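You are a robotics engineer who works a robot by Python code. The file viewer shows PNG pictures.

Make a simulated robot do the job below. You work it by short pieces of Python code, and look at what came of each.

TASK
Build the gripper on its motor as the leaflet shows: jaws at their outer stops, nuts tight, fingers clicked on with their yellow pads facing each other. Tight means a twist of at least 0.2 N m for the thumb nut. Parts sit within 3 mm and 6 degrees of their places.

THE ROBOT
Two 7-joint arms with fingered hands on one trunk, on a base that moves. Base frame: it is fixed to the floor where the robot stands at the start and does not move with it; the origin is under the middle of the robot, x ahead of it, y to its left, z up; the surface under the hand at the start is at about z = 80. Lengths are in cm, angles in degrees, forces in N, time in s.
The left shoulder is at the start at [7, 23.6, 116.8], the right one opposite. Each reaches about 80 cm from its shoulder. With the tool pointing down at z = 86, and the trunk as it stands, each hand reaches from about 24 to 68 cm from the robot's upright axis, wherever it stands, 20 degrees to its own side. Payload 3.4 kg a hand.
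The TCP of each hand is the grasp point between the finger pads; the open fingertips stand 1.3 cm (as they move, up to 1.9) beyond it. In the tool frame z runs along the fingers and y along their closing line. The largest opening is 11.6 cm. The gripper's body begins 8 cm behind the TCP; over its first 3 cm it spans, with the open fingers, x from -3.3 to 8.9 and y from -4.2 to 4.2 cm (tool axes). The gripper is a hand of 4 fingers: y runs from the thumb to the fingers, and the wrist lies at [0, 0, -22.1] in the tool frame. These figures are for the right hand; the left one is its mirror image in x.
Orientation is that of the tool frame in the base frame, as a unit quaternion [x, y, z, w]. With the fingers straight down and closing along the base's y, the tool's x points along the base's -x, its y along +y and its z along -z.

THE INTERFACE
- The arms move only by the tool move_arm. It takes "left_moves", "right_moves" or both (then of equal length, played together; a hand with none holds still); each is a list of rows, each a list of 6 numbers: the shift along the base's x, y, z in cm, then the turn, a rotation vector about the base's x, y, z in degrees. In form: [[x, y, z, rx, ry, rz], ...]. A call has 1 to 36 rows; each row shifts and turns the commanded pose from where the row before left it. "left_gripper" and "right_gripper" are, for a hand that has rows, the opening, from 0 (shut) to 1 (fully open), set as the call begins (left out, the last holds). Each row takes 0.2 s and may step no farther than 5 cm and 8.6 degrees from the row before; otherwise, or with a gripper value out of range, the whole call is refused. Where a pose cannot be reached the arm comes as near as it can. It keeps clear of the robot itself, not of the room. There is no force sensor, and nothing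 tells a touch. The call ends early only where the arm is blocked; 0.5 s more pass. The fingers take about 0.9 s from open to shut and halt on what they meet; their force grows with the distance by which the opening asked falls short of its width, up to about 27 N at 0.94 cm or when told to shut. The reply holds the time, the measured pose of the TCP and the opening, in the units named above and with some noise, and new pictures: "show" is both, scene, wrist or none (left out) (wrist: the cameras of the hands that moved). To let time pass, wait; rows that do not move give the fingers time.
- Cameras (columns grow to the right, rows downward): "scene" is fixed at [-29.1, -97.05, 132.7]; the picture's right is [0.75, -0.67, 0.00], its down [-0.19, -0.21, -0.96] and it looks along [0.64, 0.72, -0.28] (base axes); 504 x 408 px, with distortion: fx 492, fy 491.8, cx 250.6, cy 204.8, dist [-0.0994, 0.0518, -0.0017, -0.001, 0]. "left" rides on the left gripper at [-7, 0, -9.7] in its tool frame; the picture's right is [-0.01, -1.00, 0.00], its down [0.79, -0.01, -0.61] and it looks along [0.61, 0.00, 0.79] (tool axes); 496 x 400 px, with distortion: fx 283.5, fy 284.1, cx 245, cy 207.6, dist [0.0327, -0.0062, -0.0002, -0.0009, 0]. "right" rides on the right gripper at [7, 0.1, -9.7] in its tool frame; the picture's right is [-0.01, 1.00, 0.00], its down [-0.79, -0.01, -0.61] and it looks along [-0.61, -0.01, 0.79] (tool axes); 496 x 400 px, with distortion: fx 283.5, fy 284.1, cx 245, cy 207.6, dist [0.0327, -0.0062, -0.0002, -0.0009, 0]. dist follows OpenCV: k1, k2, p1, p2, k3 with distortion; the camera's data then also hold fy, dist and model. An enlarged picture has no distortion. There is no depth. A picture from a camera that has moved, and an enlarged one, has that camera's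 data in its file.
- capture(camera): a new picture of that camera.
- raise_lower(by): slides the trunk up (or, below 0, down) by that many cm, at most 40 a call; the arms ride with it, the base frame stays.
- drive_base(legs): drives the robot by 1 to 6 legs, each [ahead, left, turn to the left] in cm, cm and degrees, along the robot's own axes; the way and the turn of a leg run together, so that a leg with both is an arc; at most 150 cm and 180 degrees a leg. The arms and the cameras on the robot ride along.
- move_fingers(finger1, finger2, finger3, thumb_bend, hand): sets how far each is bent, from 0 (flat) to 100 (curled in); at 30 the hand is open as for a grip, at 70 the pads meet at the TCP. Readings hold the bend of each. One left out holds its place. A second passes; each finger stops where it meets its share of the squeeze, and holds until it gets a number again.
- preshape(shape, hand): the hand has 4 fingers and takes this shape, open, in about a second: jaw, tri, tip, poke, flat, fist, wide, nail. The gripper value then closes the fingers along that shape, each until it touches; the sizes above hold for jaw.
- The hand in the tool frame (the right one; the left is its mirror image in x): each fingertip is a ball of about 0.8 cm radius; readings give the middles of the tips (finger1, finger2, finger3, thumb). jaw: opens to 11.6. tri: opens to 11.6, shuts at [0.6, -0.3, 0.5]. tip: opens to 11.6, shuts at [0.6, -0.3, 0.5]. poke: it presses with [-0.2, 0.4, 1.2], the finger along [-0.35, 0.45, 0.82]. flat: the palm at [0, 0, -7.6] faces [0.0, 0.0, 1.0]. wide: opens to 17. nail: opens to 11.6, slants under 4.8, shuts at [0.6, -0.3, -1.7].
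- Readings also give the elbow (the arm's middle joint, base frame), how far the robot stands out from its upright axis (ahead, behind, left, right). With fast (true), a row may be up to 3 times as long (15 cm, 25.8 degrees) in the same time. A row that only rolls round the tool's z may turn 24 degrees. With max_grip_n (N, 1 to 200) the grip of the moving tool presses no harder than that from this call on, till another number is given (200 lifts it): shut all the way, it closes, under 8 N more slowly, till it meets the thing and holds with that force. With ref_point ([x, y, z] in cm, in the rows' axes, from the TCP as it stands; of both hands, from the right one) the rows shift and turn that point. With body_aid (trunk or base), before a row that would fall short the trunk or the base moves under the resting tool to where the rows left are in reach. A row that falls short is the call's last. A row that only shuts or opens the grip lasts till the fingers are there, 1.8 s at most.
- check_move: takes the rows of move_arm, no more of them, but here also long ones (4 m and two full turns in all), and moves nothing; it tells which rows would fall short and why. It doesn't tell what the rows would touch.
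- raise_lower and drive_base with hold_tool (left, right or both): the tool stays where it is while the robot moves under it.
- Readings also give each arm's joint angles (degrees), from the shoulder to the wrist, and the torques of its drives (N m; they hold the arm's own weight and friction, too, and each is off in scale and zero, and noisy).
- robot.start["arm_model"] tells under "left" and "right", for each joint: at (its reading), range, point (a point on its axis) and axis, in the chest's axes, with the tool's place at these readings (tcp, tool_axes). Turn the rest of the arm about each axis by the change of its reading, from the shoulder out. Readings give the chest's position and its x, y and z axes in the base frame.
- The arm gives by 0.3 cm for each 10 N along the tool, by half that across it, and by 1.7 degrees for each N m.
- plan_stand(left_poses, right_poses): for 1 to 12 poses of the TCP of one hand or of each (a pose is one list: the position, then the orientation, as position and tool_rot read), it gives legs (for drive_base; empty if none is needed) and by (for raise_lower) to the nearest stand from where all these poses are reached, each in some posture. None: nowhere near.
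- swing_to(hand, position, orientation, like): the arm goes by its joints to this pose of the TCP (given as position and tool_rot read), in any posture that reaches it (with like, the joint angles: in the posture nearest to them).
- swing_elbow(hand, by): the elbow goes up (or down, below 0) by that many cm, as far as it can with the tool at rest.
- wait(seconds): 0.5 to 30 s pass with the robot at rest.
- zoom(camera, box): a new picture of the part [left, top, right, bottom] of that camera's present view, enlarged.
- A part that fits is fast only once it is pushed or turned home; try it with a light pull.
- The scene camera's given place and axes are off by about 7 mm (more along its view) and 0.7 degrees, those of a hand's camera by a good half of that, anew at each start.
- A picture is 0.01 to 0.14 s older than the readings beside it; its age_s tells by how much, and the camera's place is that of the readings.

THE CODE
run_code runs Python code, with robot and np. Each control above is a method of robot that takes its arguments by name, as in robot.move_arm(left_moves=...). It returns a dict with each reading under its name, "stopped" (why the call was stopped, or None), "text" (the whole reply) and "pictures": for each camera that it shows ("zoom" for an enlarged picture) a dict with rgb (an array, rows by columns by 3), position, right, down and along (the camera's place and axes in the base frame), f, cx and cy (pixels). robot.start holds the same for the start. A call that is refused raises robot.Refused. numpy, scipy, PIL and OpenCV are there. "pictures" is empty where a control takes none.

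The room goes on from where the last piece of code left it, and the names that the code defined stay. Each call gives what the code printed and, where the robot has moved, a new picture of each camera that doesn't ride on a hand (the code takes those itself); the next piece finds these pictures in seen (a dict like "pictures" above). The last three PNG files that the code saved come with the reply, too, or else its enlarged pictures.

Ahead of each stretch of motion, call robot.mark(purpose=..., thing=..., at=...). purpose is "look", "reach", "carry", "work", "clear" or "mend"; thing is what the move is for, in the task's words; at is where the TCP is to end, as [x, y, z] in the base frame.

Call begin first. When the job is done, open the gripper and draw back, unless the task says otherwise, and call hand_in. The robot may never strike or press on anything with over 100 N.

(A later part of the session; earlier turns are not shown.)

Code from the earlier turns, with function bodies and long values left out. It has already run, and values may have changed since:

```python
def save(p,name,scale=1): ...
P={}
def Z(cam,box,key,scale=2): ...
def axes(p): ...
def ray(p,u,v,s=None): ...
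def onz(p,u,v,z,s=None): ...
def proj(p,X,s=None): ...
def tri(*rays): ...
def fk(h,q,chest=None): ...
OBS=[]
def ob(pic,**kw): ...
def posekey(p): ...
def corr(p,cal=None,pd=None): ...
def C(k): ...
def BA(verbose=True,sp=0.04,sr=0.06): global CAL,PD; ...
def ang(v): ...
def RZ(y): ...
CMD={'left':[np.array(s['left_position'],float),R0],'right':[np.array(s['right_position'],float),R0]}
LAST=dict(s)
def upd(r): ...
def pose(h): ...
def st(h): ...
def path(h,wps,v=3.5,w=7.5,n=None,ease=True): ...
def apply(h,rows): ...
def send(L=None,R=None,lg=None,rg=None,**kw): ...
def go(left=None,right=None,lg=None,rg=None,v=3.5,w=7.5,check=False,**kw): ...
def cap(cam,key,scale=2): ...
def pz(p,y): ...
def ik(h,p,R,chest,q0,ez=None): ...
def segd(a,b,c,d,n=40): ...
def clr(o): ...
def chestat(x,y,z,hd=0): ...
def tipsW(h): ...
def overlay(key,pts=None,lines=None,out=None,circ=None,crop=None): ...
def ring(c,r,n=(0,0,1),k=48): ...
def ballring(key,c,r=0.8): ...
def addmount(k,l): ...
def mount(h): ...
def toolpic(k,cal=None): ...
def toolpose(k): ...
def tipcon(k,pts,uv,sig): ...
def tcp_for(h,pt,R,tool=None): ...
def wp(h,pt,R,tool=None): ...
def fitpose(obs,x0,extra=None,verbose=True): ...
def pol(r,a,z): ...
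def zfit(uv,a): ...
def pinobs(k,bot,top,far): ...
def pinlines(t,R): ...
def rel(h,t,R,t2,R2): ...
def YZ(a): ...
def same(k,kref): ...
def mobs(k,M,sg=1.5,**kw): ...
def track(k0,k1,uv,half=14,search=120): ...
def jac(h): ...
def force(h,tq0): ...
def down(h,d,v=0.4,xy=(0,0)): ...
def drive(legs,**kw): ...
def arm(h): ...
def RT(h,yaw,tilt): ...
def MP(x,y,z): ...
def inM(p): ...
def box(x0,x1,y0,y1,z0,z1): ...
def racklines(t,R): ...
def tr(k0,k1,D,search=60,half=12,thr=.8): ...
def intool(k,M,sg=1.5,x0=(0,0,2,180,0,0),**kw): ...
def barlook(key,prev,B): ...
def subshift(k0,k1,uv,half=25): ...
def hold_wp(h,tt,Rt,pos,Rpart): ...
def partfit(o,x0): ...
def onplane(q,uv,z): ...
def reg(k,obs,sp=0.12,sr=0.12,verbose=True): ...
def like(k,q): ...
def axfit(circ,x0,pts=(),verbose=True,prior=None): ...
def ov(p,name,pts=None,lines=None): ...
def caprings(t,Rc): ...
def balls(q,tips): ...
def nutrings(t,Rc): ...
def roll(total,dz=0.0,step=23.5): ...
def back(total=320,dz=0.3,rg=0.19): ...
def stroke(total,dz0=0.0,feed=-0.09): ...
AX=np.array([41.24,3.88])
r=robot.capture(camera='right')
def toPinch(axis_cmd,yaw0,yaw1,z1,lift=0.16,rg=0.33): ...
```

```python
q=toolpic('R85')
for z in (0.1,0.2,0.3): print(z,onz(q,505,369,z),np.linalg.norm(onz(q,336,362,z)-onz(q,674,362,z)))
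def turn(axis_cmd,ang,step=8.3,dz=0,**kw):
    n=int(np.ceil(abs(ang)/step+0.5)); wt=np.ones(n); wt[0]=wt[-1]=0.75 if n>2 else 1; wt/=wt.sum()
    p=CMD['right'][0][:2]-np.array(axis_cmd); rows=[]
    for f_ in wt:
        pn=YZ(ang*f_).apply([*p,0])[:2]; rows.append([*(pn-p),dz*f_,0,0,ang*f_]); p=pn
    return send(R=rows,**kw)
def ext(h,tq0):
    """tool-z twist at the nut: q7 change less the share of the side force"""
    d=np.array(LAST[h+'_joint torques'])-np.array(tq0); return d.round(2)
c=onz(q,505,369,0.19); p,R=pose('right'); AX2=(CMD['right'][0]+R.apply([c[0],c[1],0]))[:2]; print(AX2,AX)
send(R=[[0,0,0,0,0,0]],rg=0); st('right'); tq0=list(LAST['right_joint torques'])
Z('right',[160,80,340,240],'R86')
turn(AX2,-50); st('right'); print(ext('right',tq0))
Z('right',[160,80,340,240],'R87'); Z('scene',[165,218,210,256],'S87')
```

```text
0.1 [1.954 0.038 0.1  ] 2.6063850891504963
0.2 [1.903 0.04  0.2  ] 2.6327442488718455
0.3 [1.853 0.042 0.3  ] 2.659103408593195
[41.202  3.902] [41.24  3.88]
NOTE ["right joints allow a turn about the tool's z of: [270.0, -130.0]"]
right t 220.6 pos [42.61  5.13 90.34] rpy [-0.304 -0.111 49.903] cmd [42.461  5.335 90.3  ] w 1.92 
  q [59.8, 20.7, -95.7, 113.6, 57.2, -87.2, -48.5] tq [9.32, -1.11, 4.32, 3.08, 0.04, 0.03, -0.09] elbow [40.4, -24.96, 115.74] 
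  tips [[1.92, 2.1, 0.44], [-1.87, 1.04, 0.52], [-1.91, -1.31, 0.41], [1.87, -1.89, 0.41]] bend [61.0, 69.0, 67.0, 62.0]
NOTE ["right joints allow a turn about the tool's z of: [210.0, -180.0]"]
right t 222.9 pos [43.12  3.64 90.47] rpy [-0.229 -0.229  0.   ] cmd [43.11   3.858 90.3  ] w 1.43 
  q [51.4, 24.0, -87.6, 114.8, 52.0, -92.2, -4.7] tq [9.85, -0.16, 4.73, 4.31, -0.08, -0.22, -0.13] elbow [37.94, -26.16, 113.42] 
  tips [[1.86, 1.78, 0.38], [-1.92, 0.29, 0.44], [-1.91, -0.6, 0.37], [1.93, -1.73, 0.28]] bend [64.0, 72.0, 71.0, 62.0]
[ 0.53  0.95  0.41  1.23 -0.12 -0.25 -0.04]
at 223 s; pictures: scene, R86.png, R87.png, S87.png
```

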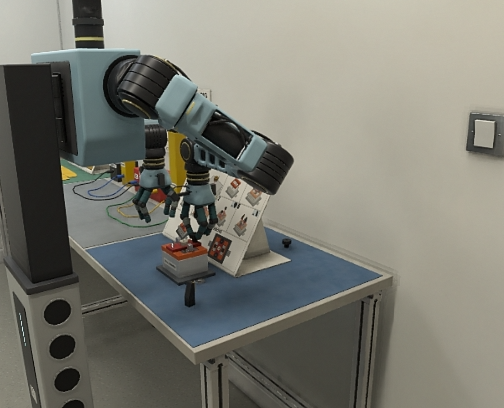

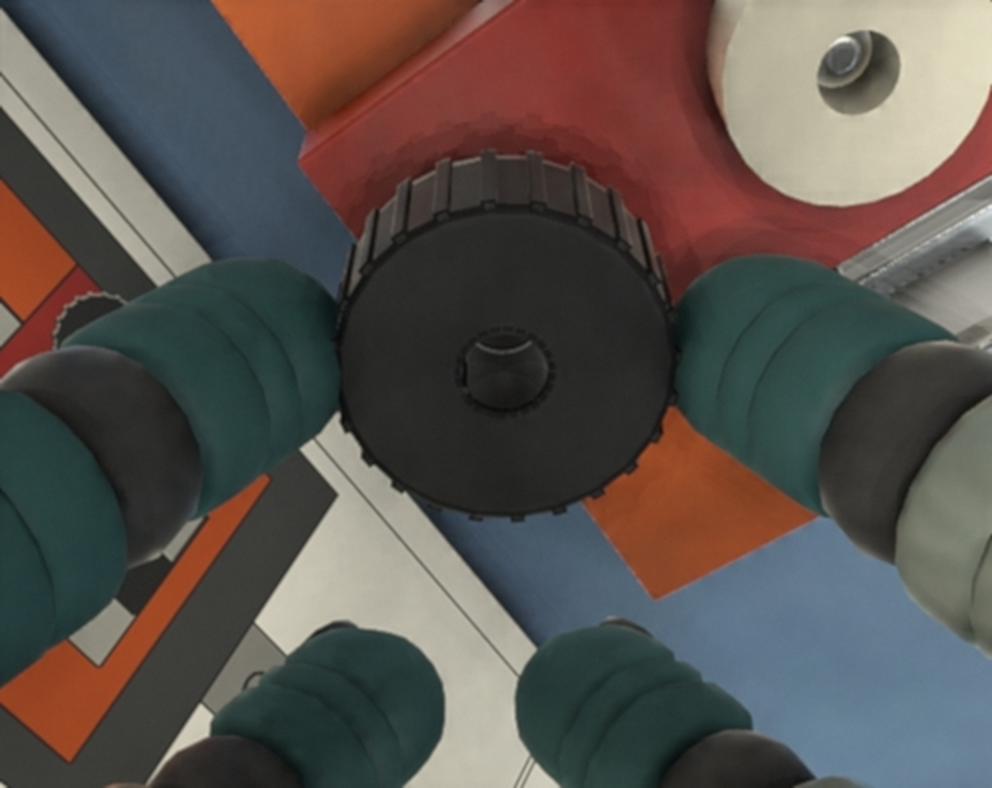

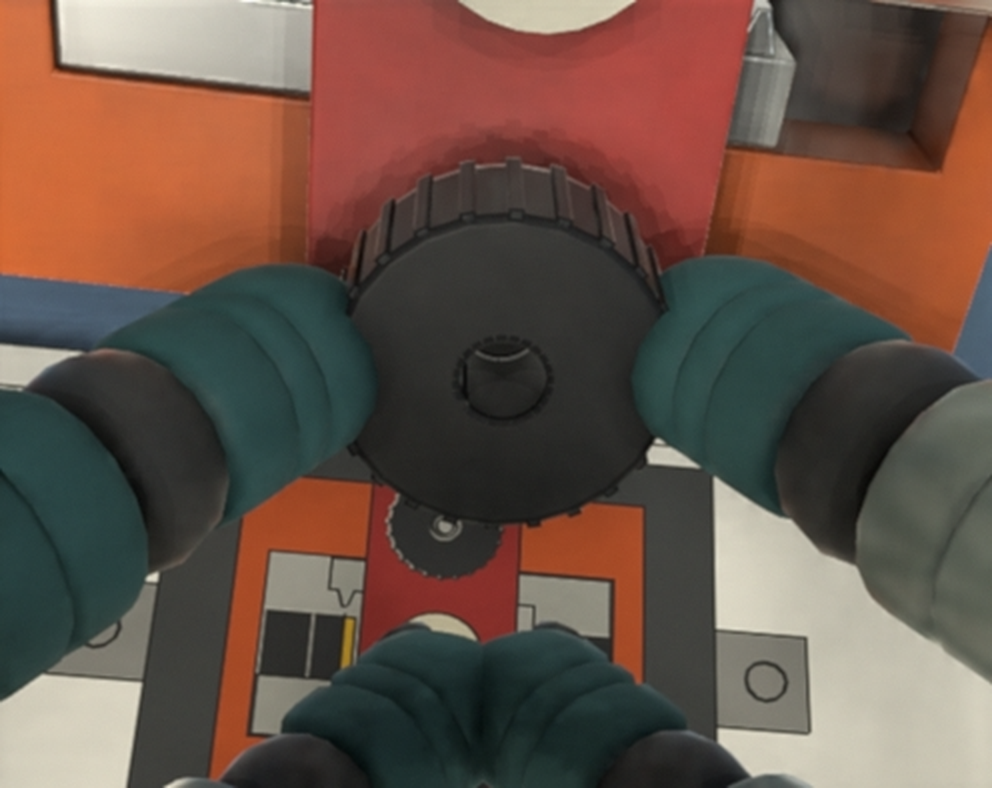

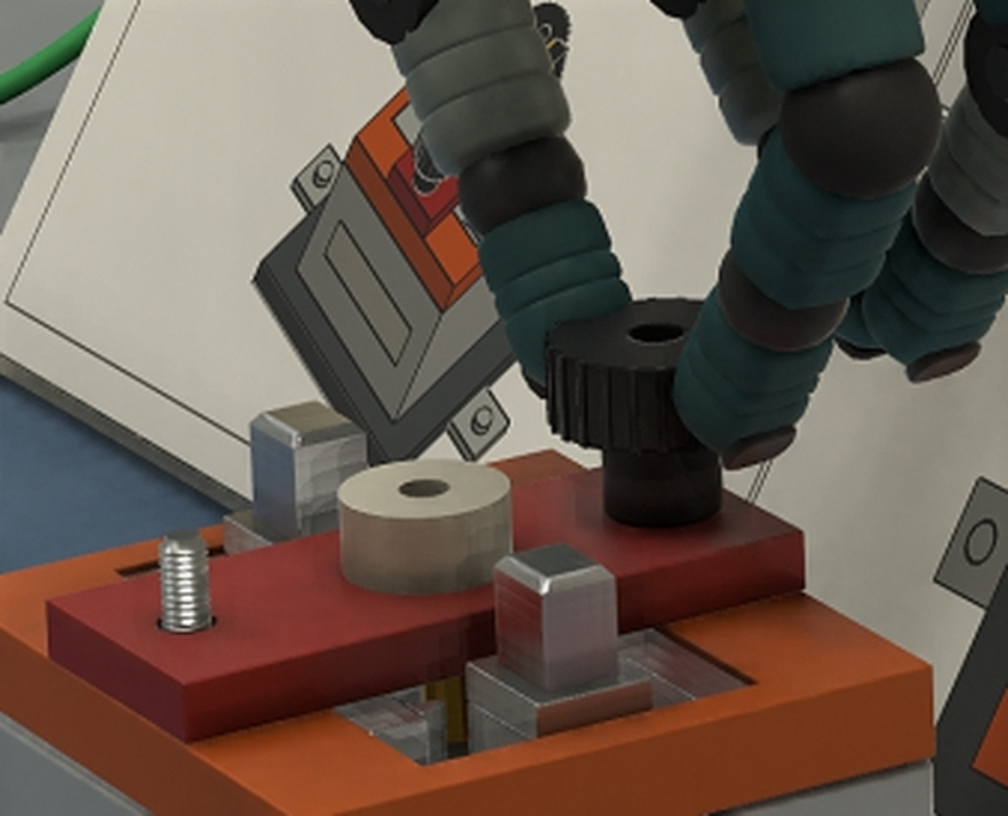

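```python
turn(AX2,-60); st('right'); print(ext('right',tq0))
Z('right',[160,80,340,240],'R88'); Z('scene',[165,218,210,256],'S88'); Z('left',[250,300,320,385],'L88')
```

```text
NOTE ["right joints allow a turn about the tool's z of: [150.0, -240.0]"]
right t 225.1 pos [42.24  2.11 90.39] rpy [ -0.355  -0.073 -60.158] cmd [42.118  2.227 90.3  ] w 1.41 
  q [40.2, 26.5, -78.1, 118.3, 45.3, -98.5, 49.5] tq [8.32, 1.5, 3.82, 3.87, -0.26, -0.58, 0.0] elbow [34.74, -27.37, 110.05] 
  tips [[1.86, 1.78, 0.38], [-1.92, 0.29, 0.44], [-1.91, -0.6, 0.37], [1.86, -1.73, 0.3]] bend [64.0, 72.0, 71.0, 62.0]
[-1.    2.61 -0.5   0.79 -0.3  -0.61  0.09]
at 225 s; pictures: scene, R88.png, S88.png, L88.png
```

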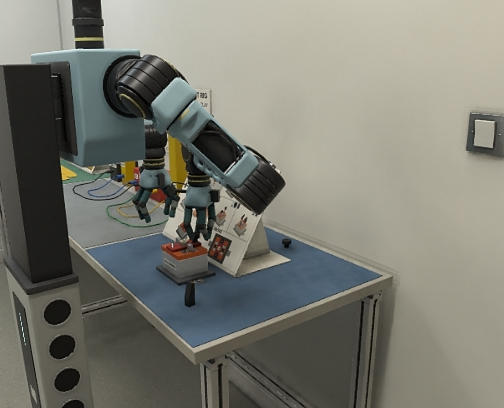

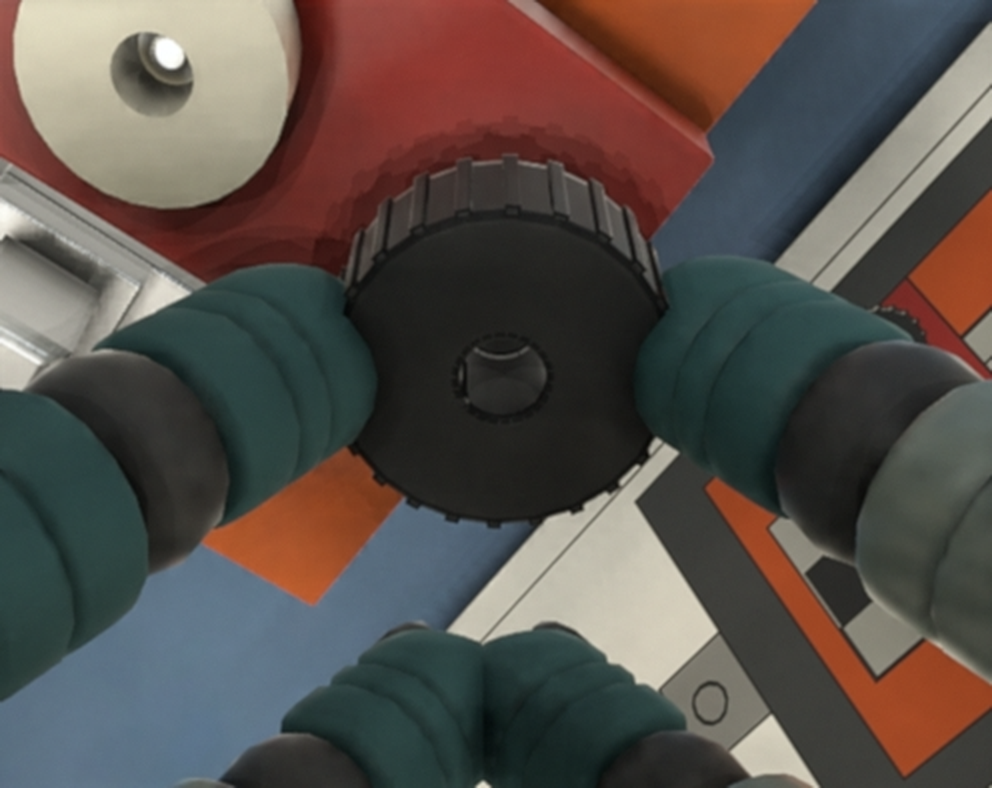

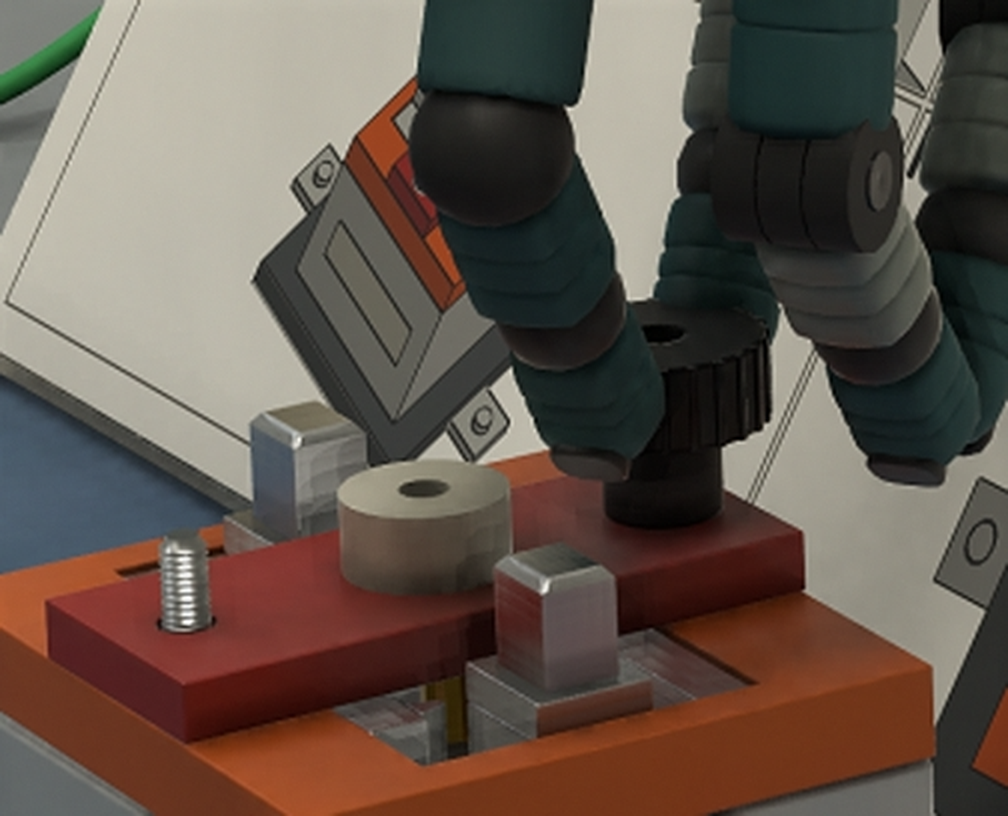

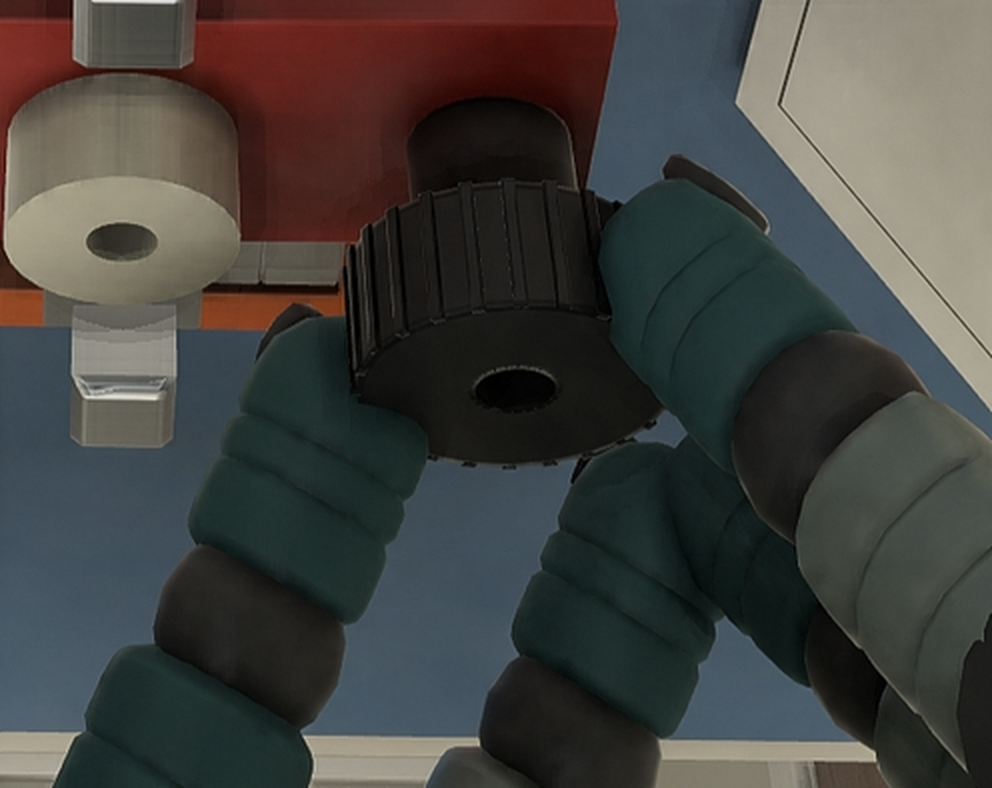

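```python
turn(AX2,-30); st('right'); print(ext('right',tq0))
Z('right',[160,80,340,240],'R89'); Z('scene',[165,218,210,256],'S89'); Z('left',[250,300,320,385],'L89')
```

```text
NOTE ["right joints allow a turn about the tool's z of: [120.0, -270.0]"]
right t 226.6 pos [41.36  1.9  90.41] rpy [ -0.163  -0.162 -89.676] cmd [41.158  1.993 90.3  ] w 1.41 
  q [33.9, 26.2, -73.8, 120.2, 40.7, -102.0, 76.9] tq [7.69, 0.12, 3.06, 4.75, 0.02, -0.84, 0.02] elbow [32.58, -27.08, 108.34] 
  tips [[1.86, 1.78, 0.38], [-1.92, 0.29, 0.44], [-1.91, -0.6, 0.37], [1.86, -1.73, 0.3]] bend [64.0, 72.0, 71.0, 62.0]
[-1.63  1.23 -1.26  1.67 -0.02 -0.87  0.11]
at 227 s; pictures: scene, R89.png, S89.png, L89.png
```

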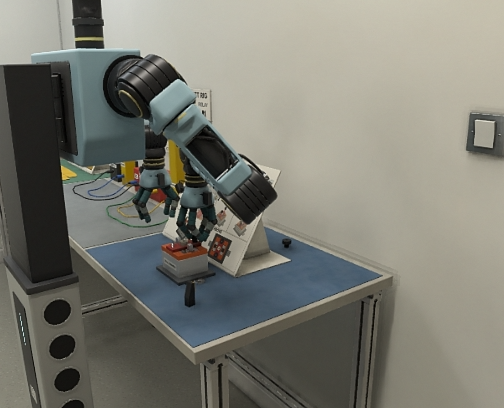

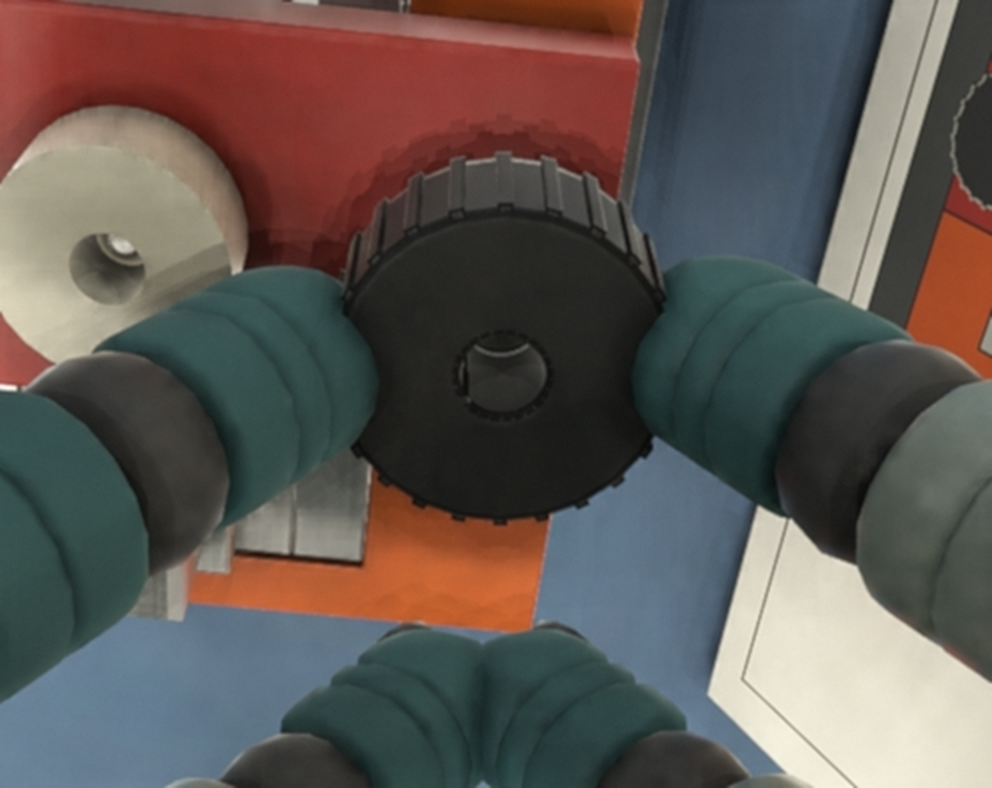

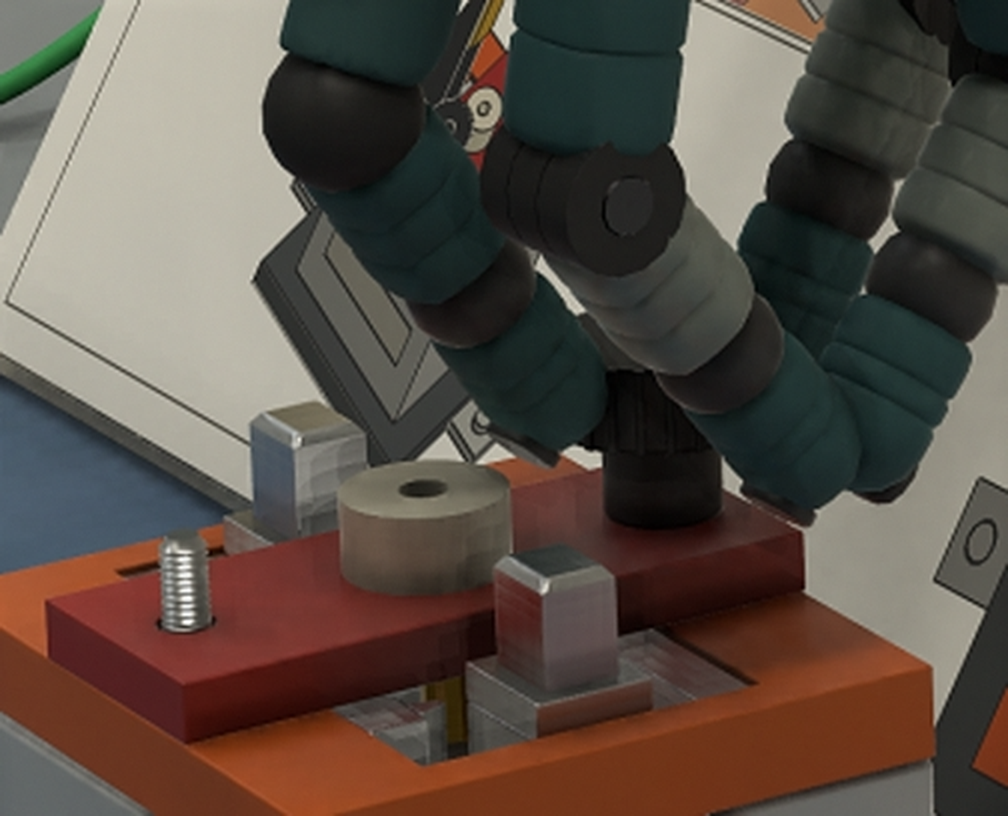

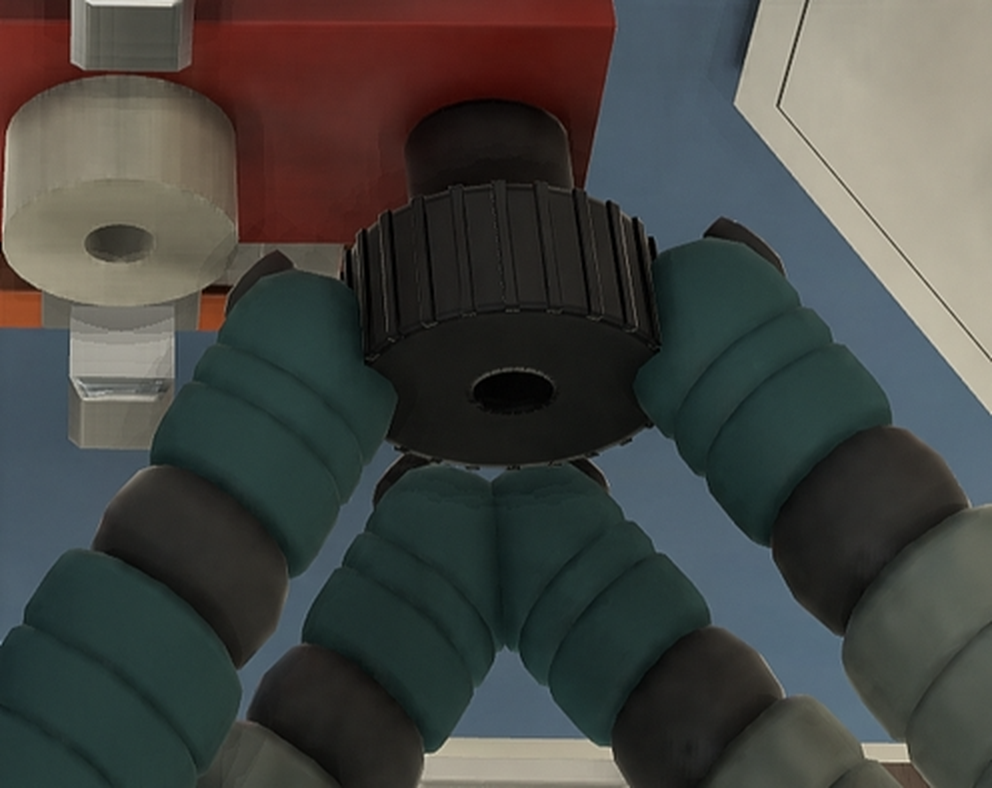

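```python
turn(AX2,-30,dz=0.04); st('right'); print(ext('right',tq0))
Z('right',[160,80,340,240],'R90'); Z('scene',[165,218,210,256],'S90'); Z('left',[250,300,320,385],'L90')
```

```text
NOTE ["right joints allow a turn about the tool's z of: [90.0, -310.0]"]
right t 228.0 pos [40.39  2.09 90.45] rpy [  -0.131   -0.454 -119.742] cmd [40.21   2.271 90.34 ] w 1.43 
  q [26.3, 23.6, -68.4, 121.1, 34.6, -106.5, 102.9] tq [6.82, -0.48, 2.88, 4.61, -0.21, -0.53, 0.27] elbow [29.95, -25.88, 106.4] 
  tips [[1.86, 1.78, 0.38], [-1.92, 0.29, 0.44], [-1.91, -0.6, 0.37], [1.86, -1.73, 0.3]] bend [64.0, 72.0, 71.0, 62.0]
[-2.5   0.63 -1.44  1.53 -0.25 -0.56  0.36]
at 228 s; pictures: scene, R90.png, S90.png, L90.png
```

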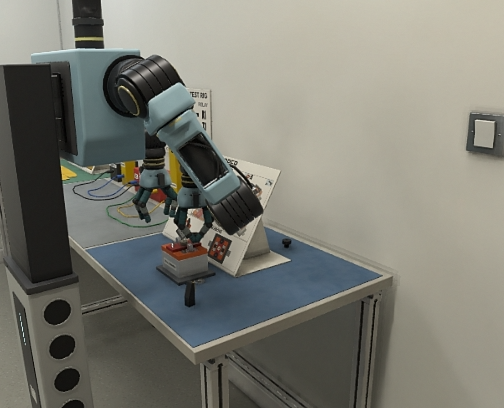

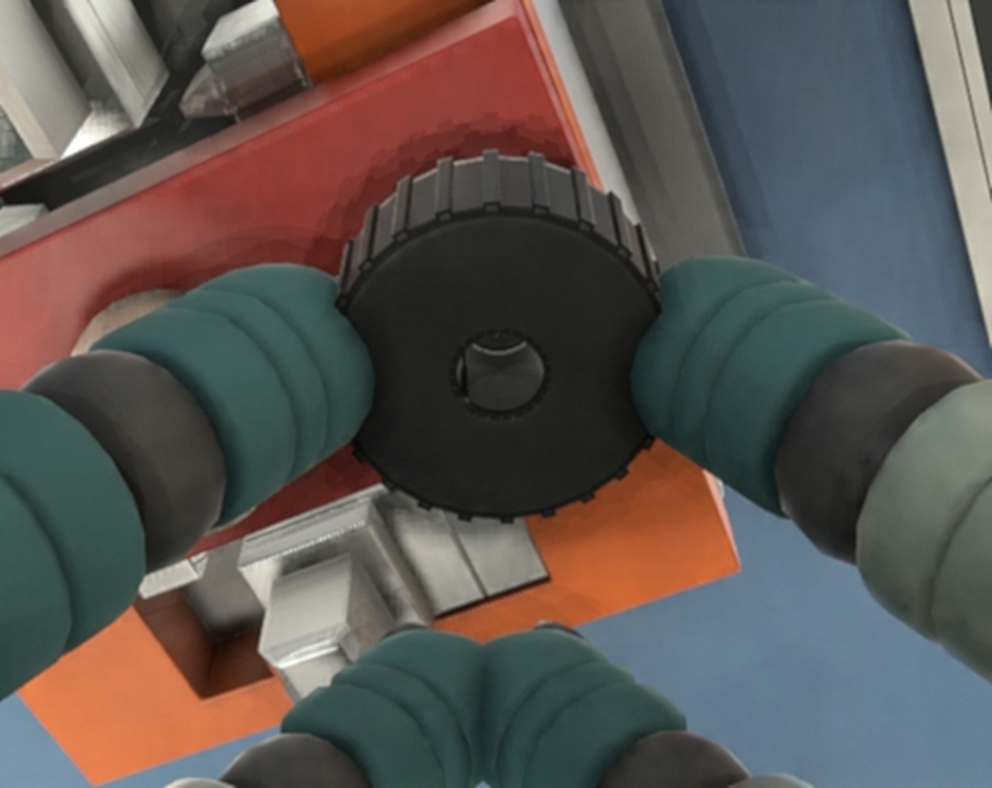

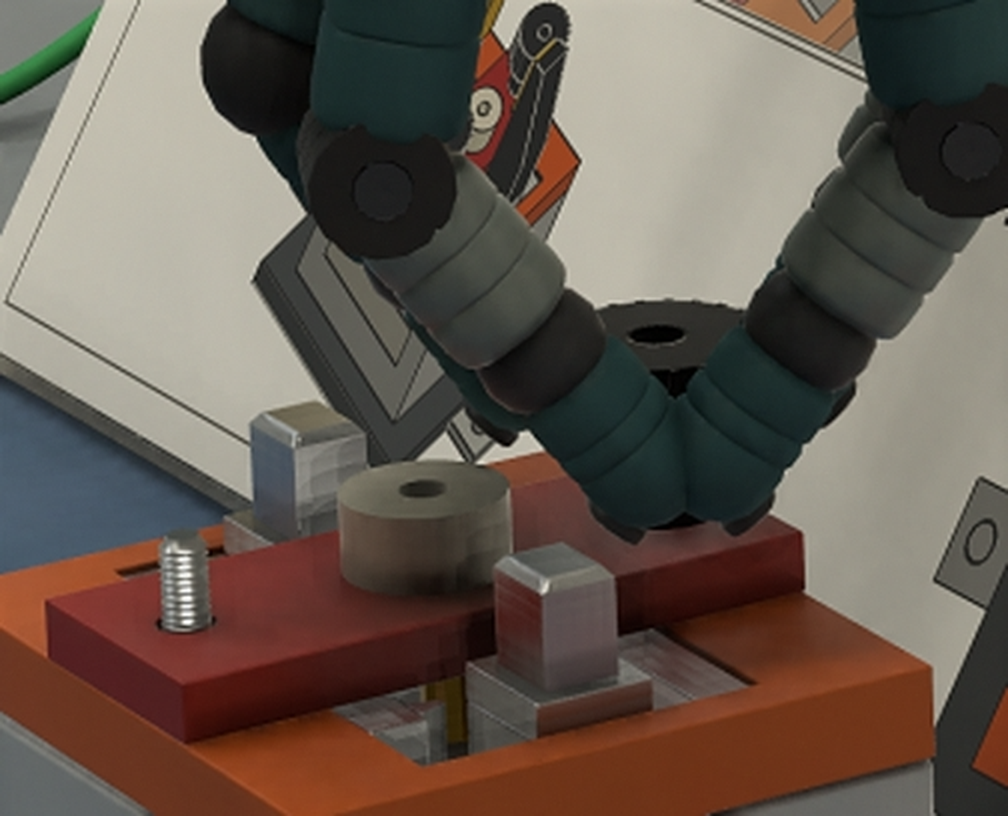

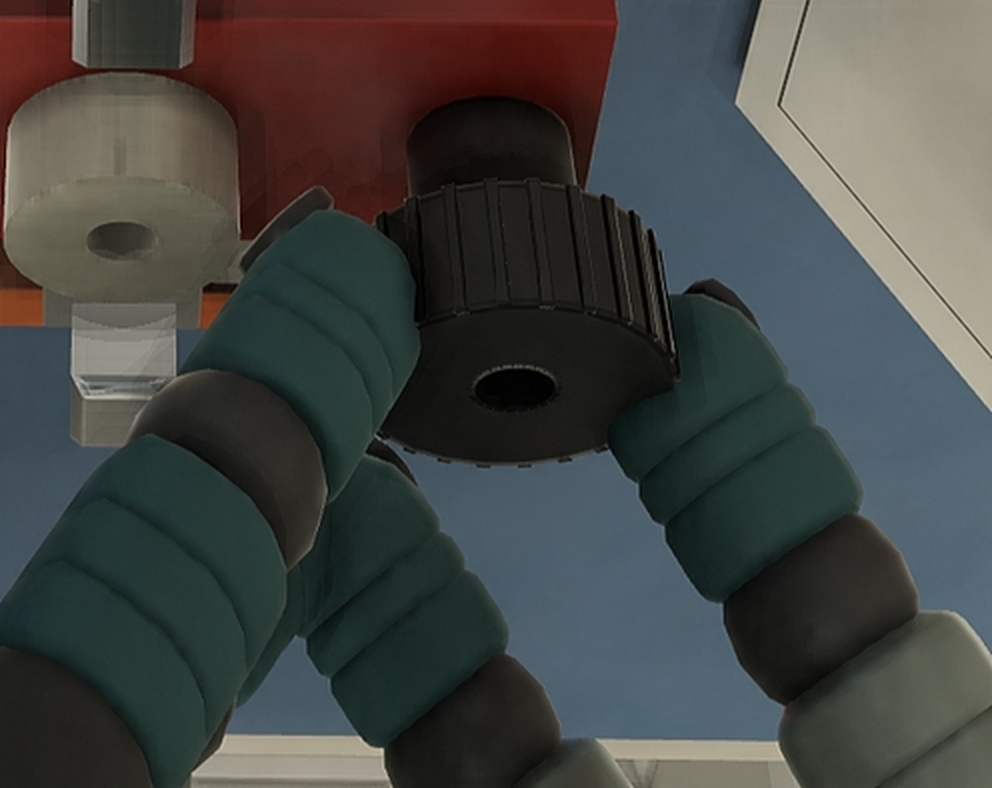

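```python
T=[]
for i in range(3):
    upd(robot.wait(seconds=0.5)); T.append(LAST['right_joint torques'])
print(np.array(T)); Z('right',[160,80,340,240],'R91')
```

```text
[[ 8.28  0.1   2.82  5.23 -0.01 -0.4   0.17]
 [ 7.81 -0.26  2.74  4.86 -0.06 -0.44  0.18]
 [ 7.32 -0.27  2.38  4.82 -0.03 -0.4   0.21]]
at 230 s; pictures: scene, R91.png
```

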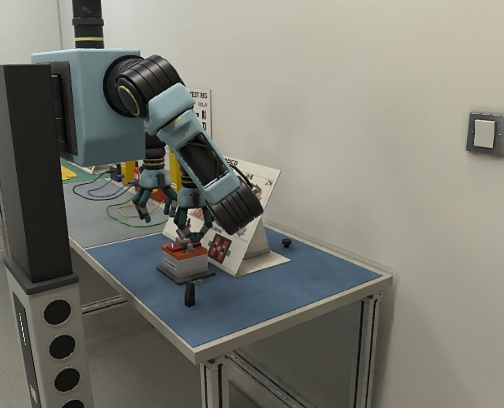

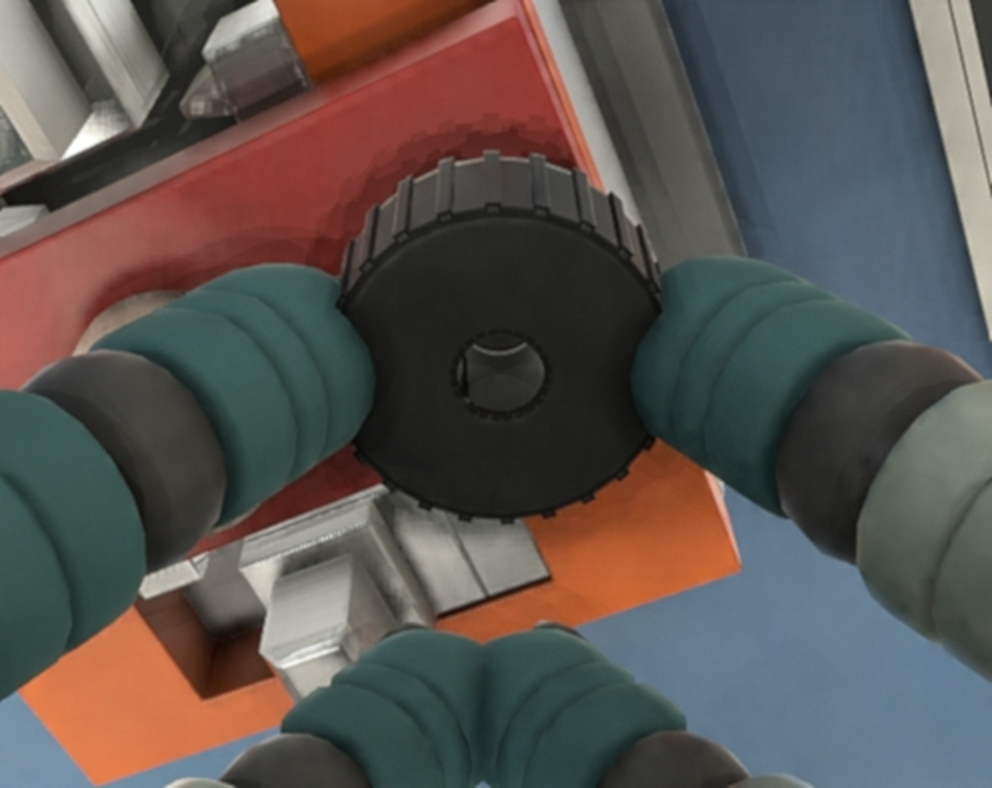

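```python
turn(AX2,-14,step=5); st('right'); T=[LAST['right_joint torques']]
upd(robot.wait(seconds=0.5)); T.append(LAST['right_joint torques']); print(np.array(T))
Z('right',[160,80,340,240],'R92'); Z('scene',[165,218,210,256],'S92')
```

```text
NOTE ["right joints allow a turn about the tool's z of: [70.0, -320.0]"]
right t 230.9 pos [40.03  2.42 90.36] rpy [  -0.136   -0.315 -133.226] cmd [39.845  2.559 90.34 ] w 1.43 
  q [23.5, 22.3, -66.8, 121.5, 32.0, -107.9, 114.9] tq [5.73, -1.4, 1.76, 5.63, 0.51, -0.34, 0.27] elbow [29.05, -25.18, 105.59] 
  tips [[1.86, 1.78, 0.38], [-1.92, 0.29, 0.44], [-1.91, -0.6, 0.37], [1.86, -1.73, 0.3]] bend [63.0, 72.0, 71.0, 62.0]
[[ 5.73 -1.4   1.76  5.63  0.51 -0.34  0.27]
 [ 6.07 -1.59  1.39  5.54  0.49 -0.29  0.26]]
at 231 s; pictures: scene, R92.png, S92.png
```

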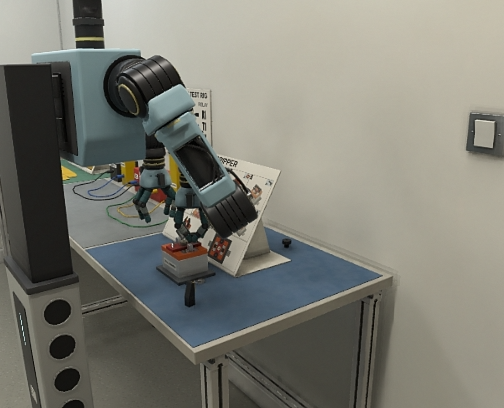

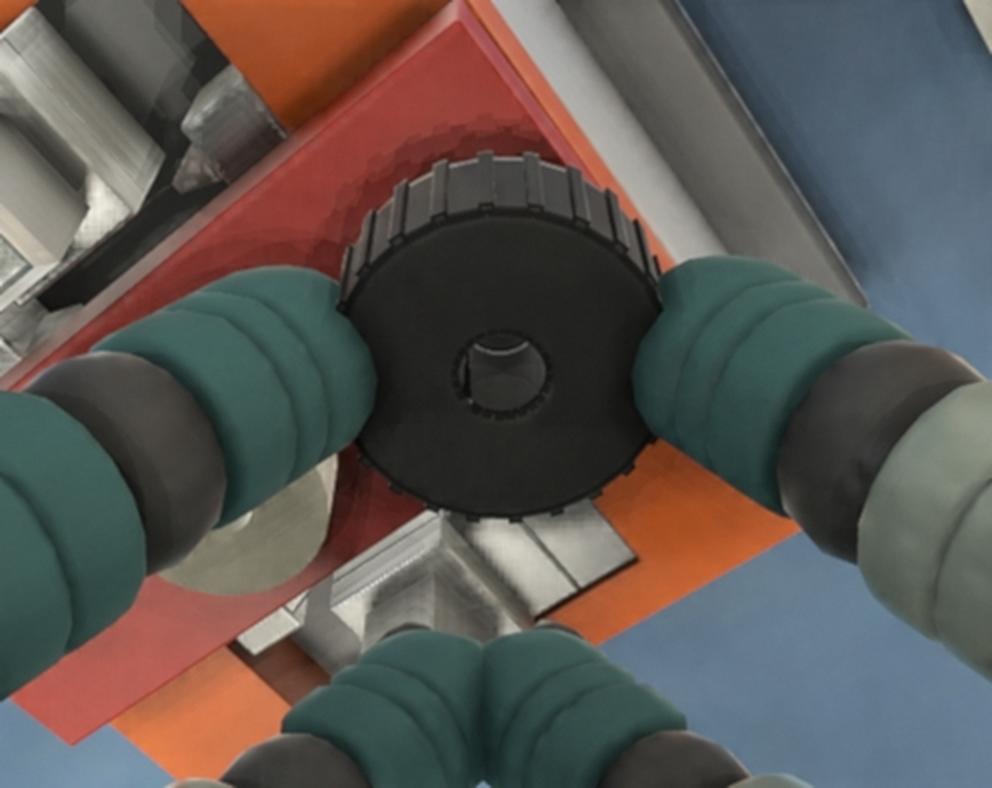

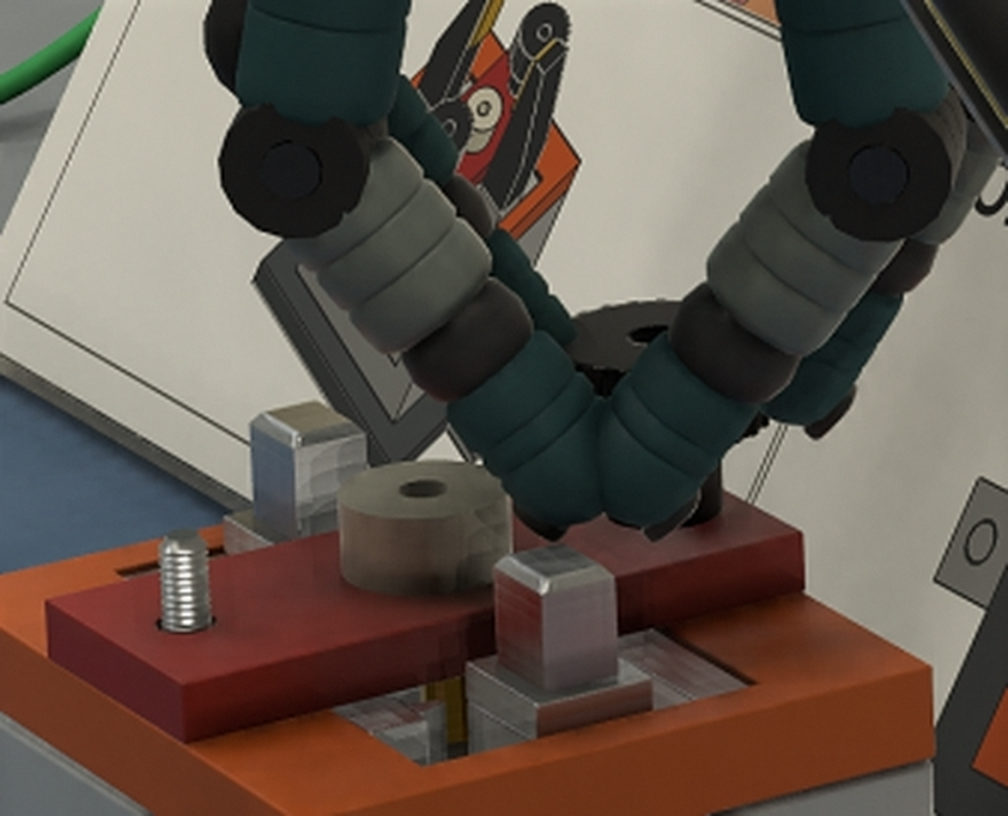

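```python
print([o for o in OBS if o[1].startswith('f2')])
Z('scene',[175,275,205,312],'S93')
Z('left',[165,320,215,385],'L93')
k=[o[0] for o in OBS if o[1]=='f2a'][-1]; save(P[k],'old.png',2)
```

```text
[('L18a', 'f2a', 395, 174, 1.5), ('L18a', 'f2b', 448, 235, 1.5), ('L18a', 'f2c', 424, 259, 1.5), ('L18a', 'f2d', 371, 199, 1.5), ('L17a', 'f2a', 551, 49, 1.5), ('L17a', 'f2b', 589, 135, 1.5), ('L17a', 'f2c', 552, 164, 1.5), ('L17a', 'f2d', 511, 83, 1.5)]
at 231 s; pictures: S93.png, L93.png, old.png
```

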